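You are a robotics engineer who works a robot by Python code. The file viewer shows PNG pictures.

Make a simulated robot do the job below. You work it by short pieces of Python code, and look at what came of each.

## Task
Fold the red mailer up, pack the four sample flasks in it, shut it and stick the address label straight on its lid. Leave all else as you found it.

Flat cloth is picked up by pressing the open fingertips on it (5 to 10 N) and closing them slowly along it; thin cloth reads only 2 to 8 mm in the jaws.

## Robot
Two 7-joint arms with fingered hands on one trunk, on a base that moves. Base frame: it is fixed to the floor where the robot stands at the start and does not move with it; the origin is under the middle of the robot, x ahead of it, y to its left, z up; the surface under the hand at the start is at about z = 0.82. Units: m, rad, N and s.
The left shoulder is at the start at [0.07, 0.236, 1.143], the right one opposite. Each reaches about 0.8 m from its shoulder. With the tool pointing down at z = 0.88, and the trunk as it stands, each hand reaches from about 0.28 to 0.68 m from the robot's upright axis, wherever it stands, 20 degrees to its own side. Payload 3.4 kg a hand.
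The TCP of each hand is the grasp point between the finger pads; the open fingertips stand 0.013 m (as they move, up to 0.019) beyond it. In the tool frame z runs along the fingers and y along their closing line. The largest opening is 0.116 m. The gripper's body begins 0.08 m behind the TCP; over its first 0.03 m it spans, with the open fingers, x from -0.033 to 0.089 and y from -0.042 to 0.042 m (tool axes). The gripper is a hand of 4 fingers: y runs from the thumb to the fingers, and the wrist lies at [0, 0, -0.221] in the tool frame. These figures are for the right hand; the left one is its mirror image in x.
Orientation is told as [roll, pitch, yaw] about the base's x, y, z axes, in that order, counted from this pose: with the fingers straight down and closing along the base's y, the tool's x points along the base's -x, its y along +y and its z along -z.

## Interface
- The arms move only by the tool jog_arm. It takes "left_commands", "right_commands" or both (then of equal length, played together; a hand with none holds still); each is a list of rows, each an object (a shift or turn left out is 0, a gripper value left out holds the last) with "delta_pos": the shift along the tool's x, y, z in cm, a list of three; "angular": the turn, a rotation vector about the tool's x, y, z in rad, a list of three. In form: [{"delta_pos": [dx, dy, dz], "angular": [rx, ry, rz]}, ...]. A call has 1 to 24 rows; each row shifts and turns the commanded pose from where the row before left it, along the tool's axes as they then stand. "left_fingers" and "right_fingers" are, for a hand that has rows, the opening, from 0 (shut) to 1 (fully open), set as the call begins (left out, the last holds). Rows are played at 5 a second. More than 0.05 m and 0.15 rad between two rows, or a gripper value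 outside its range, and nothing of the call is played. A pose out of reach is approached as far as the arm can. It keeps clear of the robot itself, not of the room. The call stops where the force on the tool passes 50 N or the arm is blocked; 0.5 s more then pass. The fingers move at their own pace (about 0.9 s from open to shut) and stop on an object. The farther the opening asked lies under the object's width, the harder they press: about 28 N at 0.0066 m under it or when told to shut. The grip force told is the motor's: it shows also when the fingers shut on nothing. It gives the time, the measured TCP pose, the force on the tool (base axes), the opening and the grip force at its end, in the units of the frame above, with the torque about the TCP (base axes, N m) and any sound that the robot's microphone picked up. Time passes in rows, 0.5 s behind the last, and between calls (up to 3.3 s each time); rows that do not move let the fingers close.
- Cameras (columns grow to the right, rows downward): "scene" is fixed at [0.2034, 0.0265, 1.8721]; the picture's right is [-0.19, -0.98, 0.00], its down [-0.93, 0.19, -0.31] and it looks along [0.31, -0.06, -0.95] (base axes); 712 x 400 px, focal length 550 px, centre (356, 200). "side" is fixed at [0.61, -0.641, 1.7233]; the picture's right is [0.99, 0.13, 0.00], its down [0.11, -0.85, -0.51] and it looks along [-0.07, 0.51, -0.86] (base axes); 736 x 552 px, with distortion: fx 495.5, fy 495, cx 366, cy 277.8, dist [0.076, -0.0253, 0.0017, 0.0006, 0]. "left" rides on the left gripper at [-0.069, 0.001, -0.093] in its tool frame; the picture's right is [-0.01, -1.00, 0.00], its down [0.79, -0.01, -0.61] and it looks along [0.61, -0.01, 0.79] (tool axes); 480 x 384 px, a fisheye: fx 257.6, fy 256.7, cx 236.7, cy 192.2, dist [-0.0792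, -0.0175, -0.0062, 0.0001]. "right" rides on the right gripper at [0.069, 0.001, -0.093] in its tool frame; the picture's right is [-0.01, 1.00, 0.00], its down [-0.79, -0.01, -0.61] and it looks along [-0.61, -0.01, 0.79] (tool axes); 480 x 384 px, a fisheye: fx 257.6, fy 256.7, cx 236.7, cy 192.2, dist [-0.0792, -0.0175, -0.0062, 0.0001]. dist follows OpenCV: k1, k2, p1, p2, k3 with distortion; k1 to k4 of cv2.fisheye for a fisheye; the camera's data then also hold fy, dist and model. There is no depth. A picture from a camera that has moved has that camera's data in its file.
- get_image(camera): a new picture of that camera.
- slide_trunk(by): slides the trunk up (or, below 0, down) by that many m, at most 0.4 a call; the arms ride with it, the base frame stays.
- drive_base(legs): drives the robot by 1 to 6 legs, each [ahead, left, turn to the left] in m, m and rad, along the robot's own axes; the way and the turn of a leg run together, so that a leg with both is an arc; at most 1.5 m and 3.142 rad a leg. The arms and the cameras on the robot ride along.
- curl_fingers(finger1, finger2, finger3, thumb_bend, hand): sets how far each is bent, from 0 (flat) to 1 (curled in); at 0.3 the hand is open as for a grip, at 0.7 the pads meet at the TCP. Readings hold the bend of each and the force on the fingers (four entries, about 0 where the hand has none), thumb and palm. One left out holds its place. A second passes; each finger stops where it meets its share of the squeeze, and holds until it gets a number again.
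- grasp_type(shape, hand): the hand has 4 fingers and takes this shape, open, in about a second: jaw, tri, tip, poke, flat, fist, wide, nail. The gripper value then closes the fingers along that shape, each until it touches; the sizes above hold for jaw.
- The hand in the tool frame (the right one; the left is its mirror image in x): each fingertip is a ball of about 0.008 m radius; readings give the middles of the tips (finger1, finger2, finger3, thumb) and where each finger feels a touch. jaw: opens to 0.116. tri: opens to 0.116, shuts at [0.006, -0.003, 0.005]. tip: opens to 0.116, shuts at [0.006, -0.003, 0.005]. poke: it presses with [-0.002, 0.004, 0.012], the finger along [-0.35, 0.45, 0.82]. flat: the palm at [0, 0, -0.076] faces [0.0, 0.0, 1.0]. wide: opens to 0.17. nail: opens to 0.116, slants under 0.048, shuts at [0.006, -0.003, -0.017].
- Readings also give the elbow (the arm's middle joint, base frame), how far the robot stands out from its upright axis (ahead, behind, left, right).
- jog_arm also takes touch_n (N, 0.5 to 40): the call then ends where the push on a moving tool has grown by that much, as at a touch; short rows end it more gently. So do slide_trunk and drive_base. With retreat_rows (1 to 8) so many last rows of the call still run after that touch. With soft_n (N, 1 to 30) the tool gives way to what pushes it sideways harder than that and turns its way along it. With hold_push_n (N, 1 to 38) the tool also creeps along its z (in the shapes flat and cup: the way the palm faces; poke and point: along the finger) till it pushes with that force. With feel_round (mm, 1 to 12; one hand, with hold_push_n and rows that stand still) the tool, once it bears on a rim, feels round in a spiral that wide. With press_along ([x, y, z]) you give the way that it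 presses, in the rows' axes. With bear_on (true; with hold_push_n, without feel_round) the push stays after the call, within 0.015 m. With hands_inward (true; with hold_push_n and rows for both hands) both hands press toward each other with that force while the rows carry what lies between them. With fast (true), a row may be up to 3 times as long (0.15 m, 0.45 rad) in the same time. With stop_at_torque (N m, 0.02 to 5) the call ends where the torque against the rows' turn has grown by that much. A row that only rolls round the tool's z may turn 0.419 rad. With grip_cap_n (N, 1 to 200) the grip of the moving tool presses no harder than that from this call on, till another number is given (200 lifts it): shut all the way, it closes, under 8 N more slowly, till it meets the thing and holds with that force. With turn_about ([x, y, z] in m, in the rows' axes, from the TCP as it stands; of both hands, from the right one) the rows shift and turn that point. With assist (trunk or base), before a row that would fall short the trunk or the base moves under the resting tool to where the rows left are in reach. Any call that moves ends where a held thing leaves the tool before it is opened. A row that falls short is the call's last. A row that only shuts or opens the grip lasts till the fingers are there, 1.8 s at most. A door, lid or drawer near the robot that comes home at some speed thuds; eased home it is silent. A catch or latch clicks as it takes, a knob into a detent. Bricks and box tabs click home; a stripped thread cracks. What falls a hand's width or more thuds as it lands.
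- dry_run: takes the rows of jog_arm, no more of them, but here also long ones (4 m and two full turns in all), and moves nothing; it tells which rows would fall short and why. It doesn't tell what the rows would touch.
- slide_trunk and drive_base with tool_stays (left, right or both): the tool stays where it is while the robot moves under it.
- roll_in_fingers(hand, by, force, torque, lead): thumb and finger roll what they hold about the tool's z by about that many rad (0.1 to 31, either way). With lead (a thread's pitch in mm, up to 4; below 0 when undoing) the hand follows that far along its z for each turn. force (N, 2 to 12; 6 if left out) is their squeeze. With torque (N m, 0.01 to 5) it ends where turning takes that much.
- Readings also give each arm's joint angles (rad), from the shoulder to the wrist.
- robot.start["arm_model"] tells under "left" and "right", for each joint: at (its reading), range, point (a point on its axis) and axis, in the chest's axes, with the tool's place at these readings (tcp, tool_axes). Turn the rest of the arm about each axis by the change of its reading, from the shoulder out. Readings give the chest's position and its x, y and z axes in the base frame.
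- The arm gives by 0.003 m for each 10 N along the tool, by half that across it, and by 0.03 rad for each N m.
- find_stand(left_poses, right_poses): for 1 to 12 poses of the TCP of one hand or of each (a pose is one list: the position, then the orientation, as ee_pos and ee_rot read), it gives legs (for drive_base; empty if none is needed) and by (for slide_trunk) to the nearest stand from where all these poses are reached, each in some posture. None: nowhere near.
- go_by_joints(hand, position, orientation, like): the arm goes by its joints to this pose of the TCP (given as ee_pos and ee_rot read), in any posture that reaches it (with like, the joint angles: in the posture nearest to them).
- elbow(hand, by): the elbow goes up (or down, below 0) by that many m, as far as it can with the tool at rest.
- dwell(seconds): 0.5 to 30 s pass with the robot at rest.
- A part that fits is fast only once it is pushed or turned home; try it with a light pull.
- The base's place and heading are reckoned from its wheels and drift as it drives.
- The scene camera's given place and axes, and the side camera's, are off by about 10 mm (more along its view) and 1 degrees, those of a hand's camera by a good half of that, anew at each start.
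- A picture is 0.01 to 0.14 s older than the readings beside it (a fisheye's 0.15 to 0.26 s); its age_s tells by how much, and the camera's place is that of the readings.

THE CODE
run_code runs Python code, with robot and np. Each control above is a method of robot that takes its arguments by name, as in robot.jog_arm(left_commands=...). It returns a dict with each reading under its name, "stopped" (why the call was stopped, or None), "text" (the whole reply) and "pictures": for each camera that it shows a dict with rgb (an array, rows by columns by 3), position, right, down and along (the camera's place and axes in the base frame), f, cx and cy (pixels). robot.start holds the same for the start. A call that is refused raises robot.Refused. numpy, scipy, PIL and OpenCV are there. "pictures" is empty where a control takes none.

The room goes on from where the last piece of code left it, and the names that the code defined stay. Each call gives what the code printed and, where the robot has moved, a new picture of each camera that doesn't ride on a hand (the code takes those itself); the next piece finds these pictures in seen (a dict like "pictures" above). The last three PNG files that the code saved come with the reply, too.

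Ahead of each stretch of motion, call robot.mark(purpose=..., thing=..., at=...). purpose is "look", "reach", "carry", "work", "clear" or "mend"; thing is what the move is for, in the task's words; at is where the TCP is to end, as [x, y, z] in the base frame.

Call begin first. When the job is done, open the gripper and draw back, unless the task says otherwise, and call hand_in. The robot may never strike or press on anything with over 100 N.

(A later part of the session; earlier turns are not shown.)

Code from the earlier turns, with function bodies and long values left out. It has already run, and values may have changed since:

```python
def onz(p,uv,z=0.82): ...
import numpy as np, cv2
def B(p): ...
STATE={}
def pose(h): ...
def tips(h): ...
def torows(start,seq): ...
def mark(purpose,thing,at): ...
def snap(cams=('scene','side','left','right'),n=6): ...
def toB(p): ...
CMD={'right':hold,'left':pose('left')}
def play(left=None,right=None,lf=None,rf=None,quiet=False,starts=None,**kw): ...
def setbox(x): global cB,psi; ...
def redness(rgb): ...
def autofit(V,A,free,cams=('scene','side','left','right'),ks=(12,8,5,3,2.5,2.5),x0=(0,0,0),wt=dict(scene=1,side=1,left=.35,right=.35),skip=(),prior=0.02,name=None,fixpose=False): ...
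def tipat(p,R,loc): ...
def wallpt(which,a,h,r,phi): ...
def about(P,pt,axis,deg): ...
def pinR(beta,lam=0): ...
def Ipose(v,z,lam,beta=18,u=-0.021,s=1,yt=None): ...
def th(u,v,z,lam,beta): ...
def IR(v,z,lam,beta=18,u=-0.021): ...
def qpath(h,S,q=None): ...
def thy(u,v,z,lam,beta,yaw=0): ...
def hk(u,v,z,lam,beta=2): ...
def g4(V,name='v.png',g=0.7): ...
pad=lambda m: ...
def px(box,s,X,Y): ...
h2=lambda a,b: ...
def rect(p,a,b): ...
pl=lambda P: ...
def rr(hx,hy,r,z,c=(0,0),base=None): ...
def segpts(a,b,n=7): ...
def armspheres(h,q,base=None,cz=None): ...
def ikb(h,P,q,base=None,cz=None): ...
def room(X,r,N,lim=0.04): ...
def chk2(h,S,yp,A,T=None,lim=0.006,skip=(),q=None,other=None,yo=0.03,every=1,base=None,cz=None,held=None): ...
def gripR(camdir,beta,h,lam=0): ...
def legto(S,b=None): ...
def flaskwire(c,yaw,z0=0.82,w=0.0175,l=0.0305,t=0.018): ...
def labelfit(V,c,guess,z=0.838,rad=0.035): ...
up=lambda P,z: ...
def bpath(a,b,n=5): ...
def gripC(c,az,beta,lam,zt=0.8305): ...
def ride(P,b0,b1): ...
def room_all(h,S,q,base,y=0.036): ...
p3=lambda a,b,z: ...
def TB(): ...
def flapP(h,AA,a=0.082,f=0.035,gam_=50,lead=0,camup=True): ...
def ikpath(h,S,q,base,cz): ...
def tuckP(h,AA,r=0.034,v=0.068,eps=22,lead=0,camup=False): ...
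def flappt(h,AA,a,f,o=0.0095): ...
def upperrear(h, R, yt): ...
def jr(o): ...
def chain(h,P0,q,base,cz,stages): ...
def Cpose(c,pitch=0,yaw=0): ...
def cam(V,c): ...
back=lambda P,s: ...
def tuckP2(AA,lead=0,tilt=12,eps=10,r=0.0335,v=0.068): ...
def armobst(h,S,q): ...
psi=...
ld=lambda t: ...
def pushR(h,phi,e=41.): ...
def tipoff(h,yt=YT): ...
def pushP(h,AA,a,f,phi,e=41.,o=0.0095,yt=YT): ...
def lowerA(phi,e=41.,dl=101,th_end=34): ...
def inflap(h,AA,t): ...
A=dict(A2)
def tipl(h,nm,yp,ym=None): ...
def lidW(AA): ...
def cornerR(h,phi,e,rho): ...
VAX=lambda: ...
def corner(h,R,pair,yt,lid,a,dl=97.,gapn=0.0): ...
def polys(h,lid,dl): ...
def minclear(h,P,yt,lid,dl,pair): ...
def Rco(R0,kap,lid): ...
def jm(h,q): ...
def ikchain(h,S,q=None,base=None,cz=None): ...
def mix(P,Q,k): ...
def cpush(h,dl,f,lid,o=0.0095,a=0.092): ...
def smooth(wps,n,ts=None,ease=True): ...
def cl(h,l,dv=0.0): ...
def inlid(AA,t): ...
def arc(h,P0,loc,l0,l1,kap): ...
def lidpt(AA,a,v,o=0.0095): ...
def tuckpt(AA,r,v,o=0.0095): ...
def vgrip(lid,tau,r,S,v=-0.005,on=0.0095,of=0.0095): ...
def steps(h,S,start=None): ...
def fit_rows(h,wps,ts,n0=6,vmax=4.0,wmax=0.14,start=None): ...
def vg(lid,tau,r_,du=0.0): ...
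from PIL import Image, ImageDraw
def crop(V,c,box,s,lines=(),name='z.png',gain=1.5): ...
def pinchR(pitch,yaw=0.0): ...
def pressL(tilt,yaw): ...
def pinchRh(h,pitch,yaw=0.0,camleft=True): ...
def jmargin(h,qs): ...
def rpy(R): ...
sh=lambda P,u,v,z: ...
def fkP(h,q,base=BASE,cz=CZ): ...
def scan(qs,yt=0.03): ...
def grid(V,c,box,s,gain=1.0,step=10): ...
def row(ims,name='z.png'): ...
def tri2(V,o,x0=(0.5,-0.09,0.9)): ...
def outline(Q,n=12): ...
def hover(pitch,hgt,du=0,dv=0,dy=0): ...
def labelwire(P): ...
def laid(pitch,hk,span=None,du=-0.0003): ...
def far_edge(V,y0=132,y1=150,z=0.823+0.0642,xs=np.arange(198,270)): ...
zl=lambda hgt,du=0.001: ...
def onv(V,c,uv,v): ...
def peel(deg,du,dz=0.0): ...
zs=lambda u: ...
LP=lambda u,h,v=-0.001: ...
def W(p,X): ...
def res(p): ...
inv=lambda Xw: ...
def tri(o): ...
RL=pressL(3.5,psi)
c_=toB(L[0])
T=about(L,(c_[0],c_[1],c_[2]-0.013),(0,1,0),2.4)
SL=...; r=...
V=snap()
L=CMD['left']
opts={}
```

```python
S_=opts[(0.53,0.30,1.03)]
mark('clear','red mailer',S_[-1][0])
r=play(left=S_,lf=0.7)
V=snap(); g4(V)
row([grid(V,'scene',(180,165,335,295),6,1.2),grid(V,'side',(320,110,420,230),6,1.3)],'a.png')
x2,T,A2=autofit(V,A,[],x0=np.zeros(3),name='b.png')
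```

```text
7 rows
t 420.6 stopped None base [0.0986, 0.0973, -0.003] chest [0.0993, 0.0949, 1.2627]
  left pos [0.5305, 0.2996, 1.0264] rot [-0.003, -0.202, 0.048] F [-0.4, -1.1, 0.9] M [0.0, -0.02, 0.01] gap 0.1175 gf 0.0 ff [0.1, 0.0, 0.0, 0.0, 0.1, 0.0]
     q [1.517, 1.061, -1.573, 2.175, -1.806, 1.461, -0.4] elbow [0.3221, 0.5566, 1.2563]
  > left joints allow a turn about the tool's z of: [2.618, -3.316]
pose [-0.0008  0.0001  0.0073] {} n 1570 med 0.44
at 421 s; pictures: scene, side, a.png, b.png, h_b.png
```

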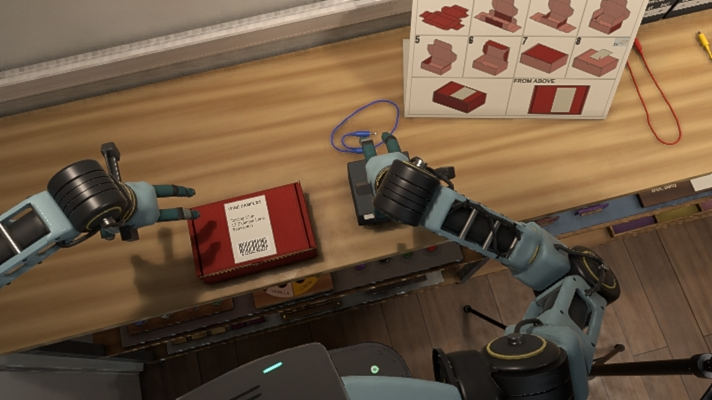

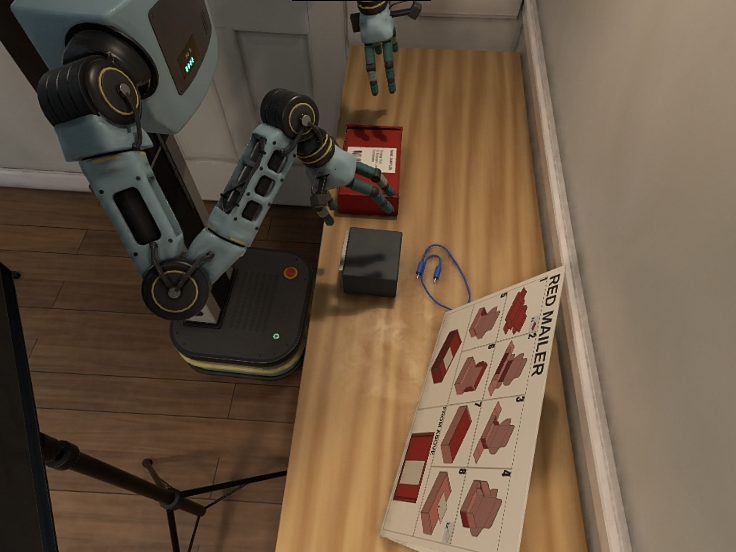

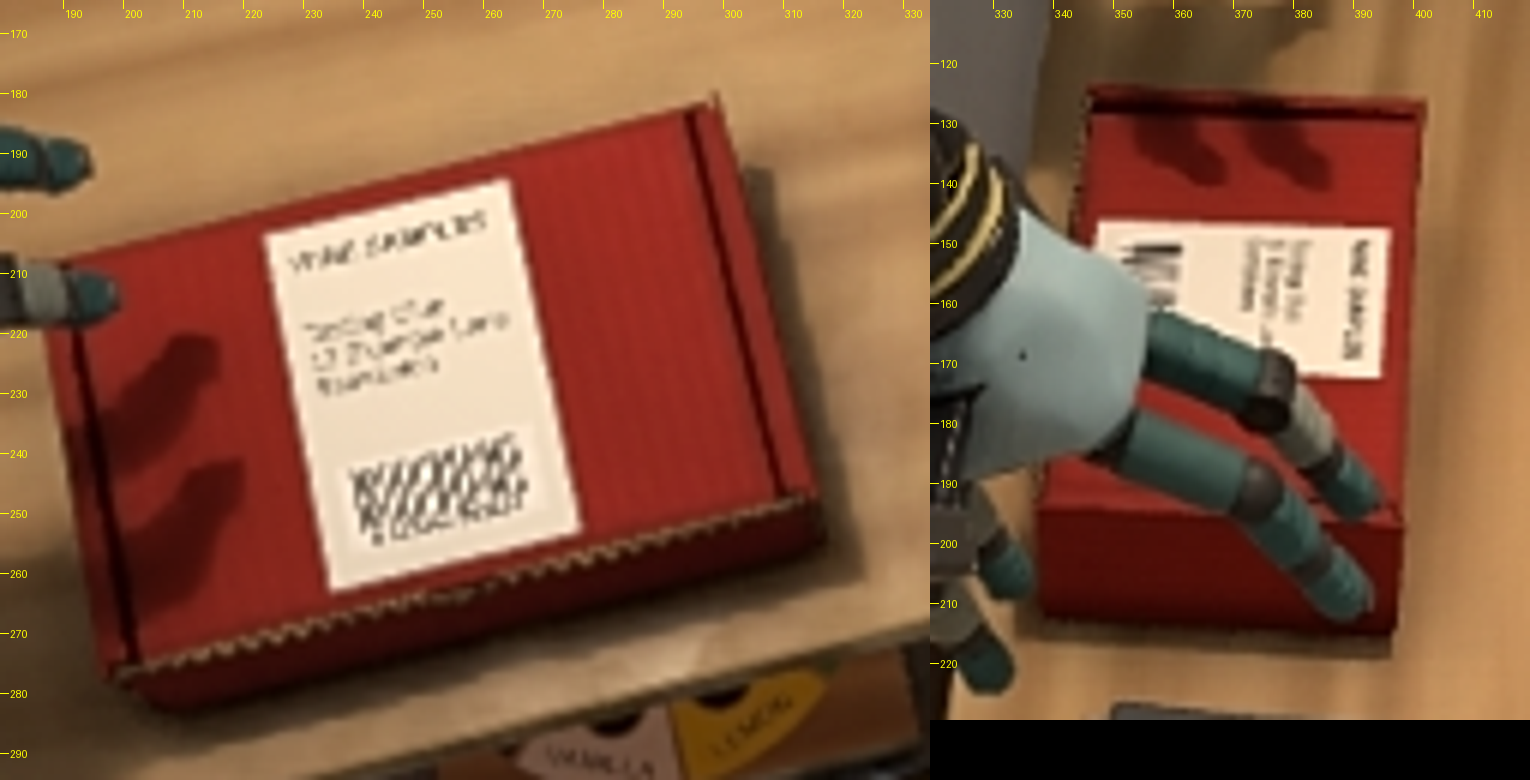

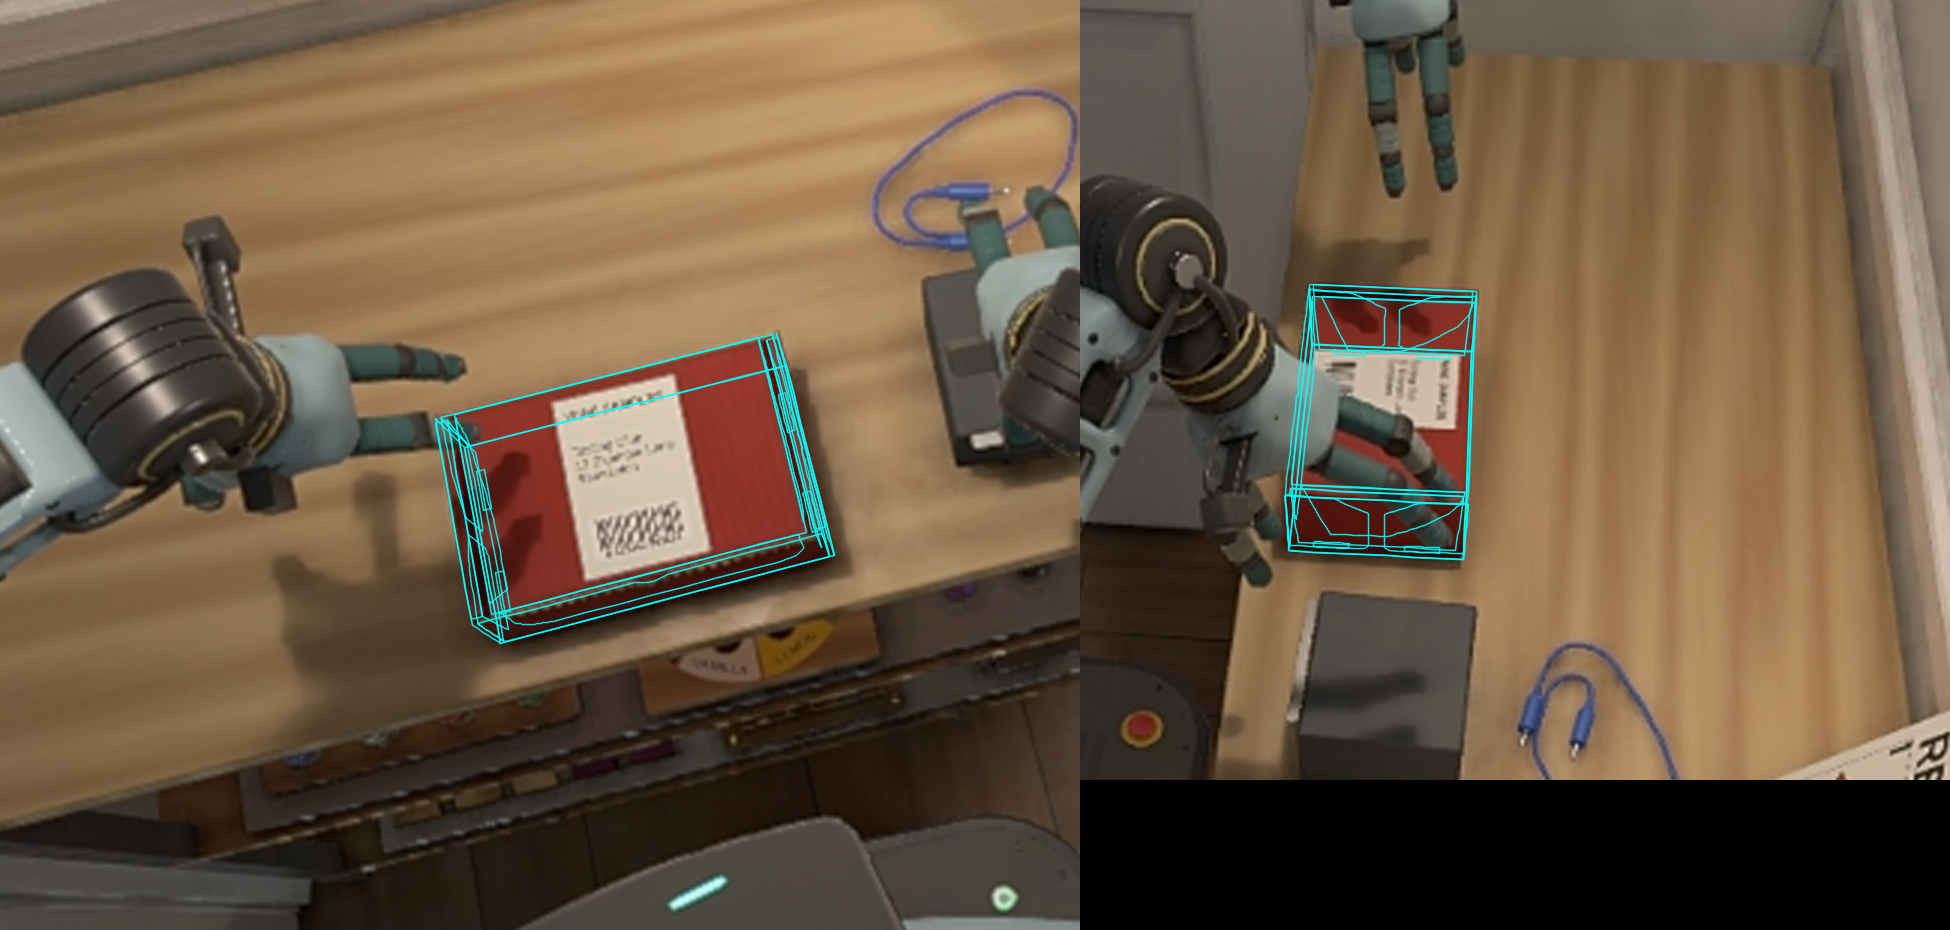

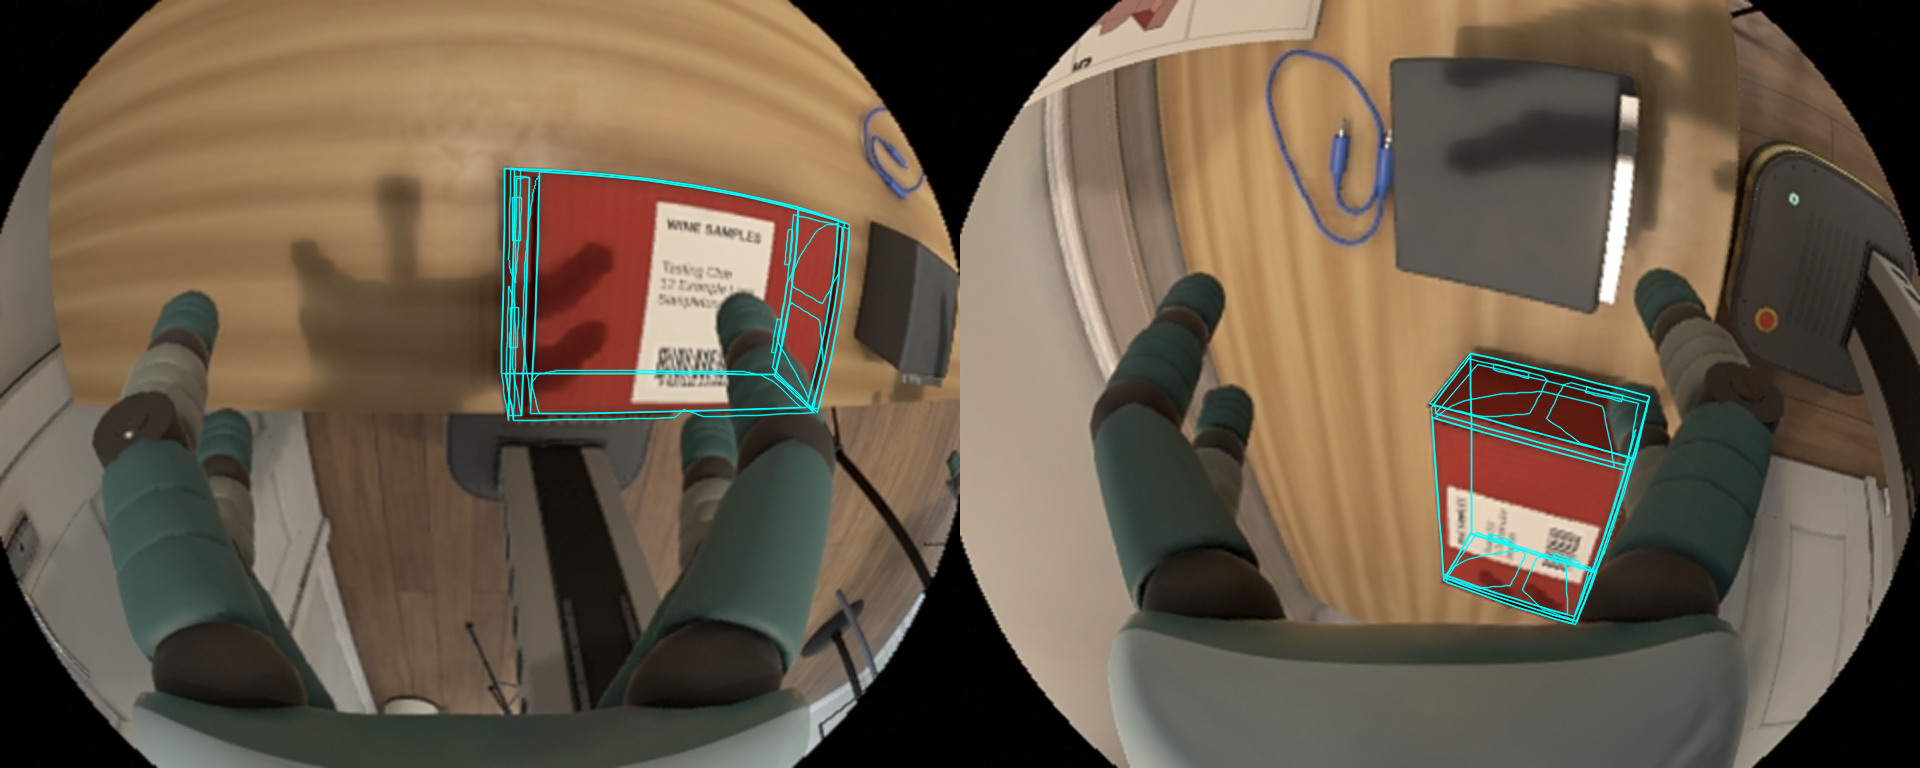

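```python
setbox(x2)
C={'fL':(223.3,203.3),'fR':(264.3,194.2),'nR':(276.3,252.7),'nL':(234.3,263.0)}
Pm={k:toB(onz(cam(V,'scene'),uv,0.823+(0.066 if k[0]=='f' else 0.063)))*1000 for k,uv in C.items()}
for k in Pm: print(k,Pm[k].round(1))
ang=lambda a,b:np.degrees(np.arctan2((a-b)[1],(a-b)[0]))
print('skew',round(ang(Pm['fL'],Pm['nL']),2),round(ang(Pm['fR'],Pm['nR']),2),round(ang(Pm['fL'],Pm['fR'])-90,2),round(ang(Pm['nL'],Pm['nR'])-90,2),'centre',np.mean(list(Pm.values()),0).round(1))
s0=robot.start['pictures']
Image.fromarray(np.vstack([np.hstack([s0['scene']['rgb'],V['scene']['rgb']])])).resize((1900,534)).save('a.png')
Image.fromarray(np.hstack([s0['side']['rgb'],V['side']['rgb']])).resize((1800,675)).save('b.png')
row([grid(V,'left',(240,70,440,220),5,1.4,step=20),grid(V,'right',(225,170,350,320),5,1.4,step=20)],'c.png')
```

```text
box [0.5182 0.1655 0.823 ] 0.052
fL [57.4 36.3 66. ]
fR [ 55.  -41.3  66. ]
nR [-59.5 -38.6  63. ]
nL [-58.3  38.8  63. ]
skew -1.22 -1.35 -1.77 -0.89 centre [-1.4 -1.2 64.5]
at 421 s; pictures: a.png, b.png, c.png
```

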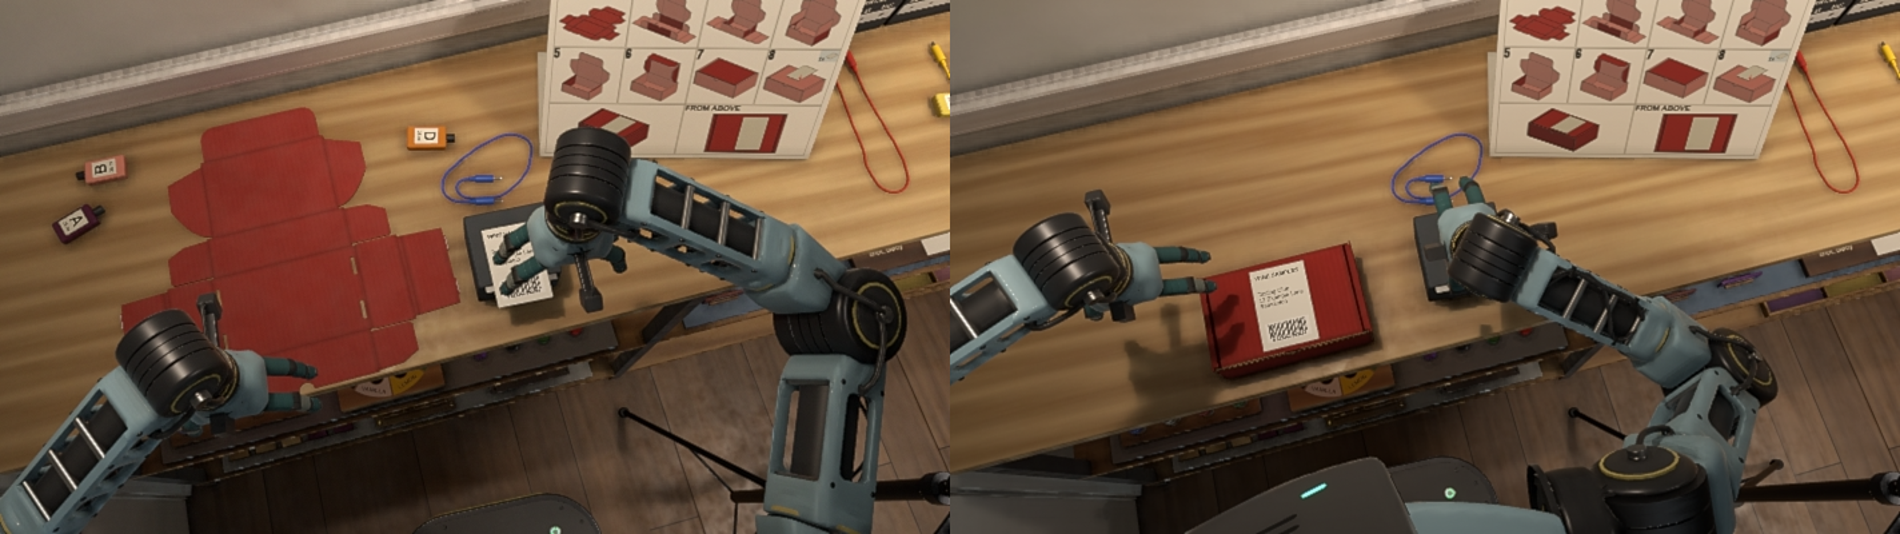

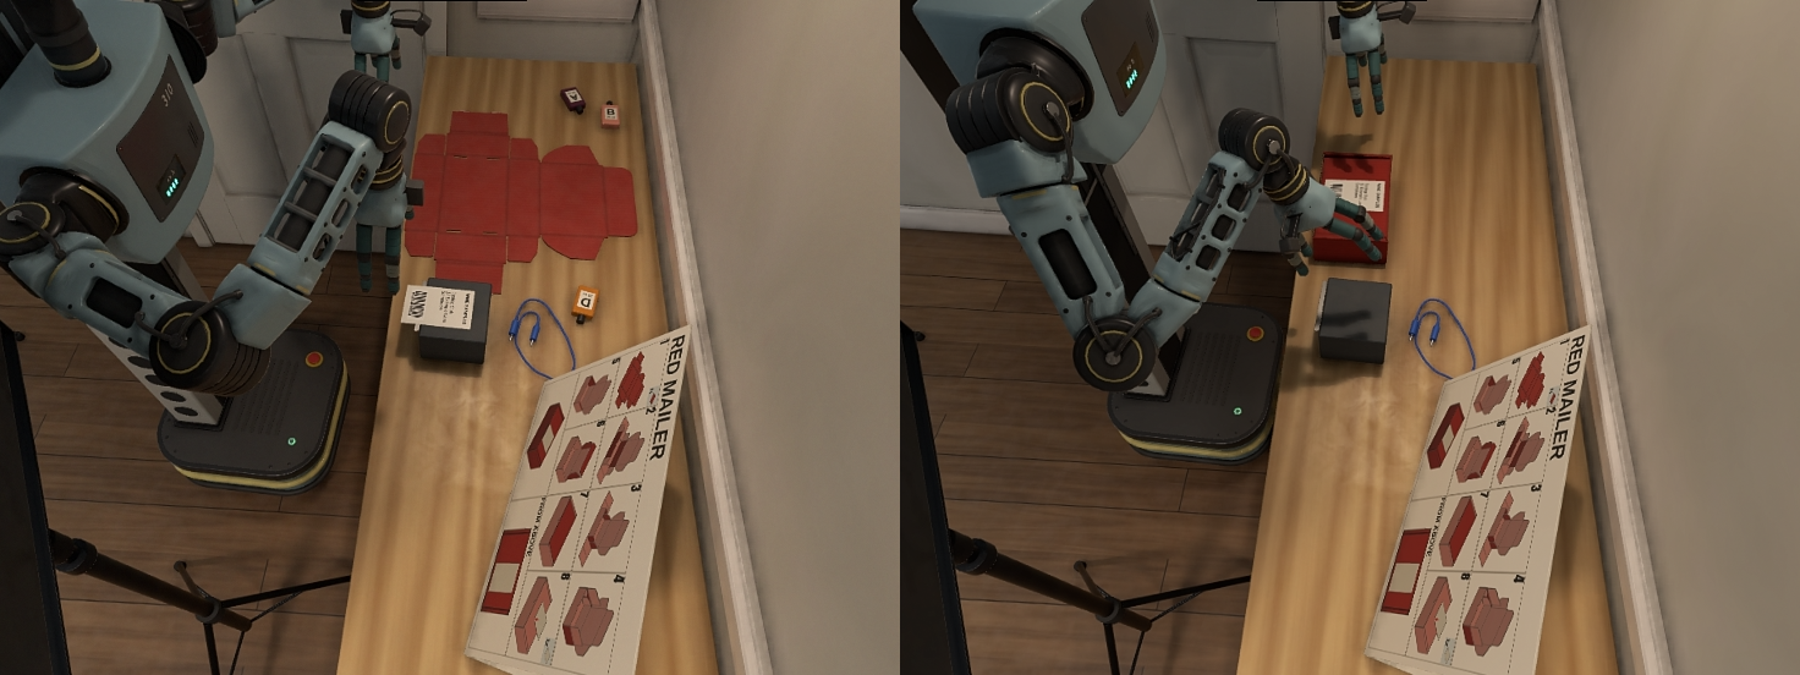

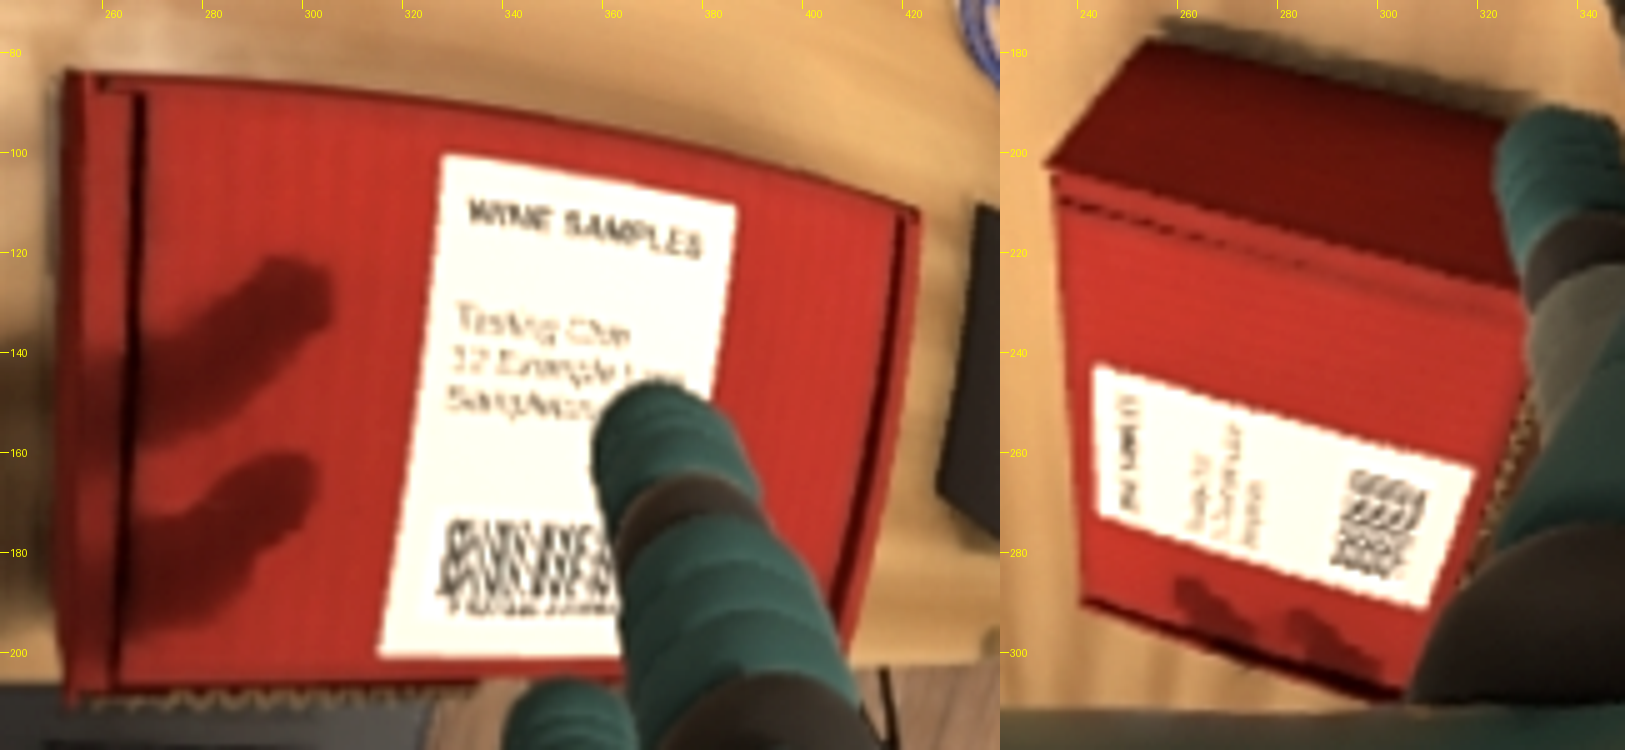

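Request:
hand_in()

```text
Handed in.
```

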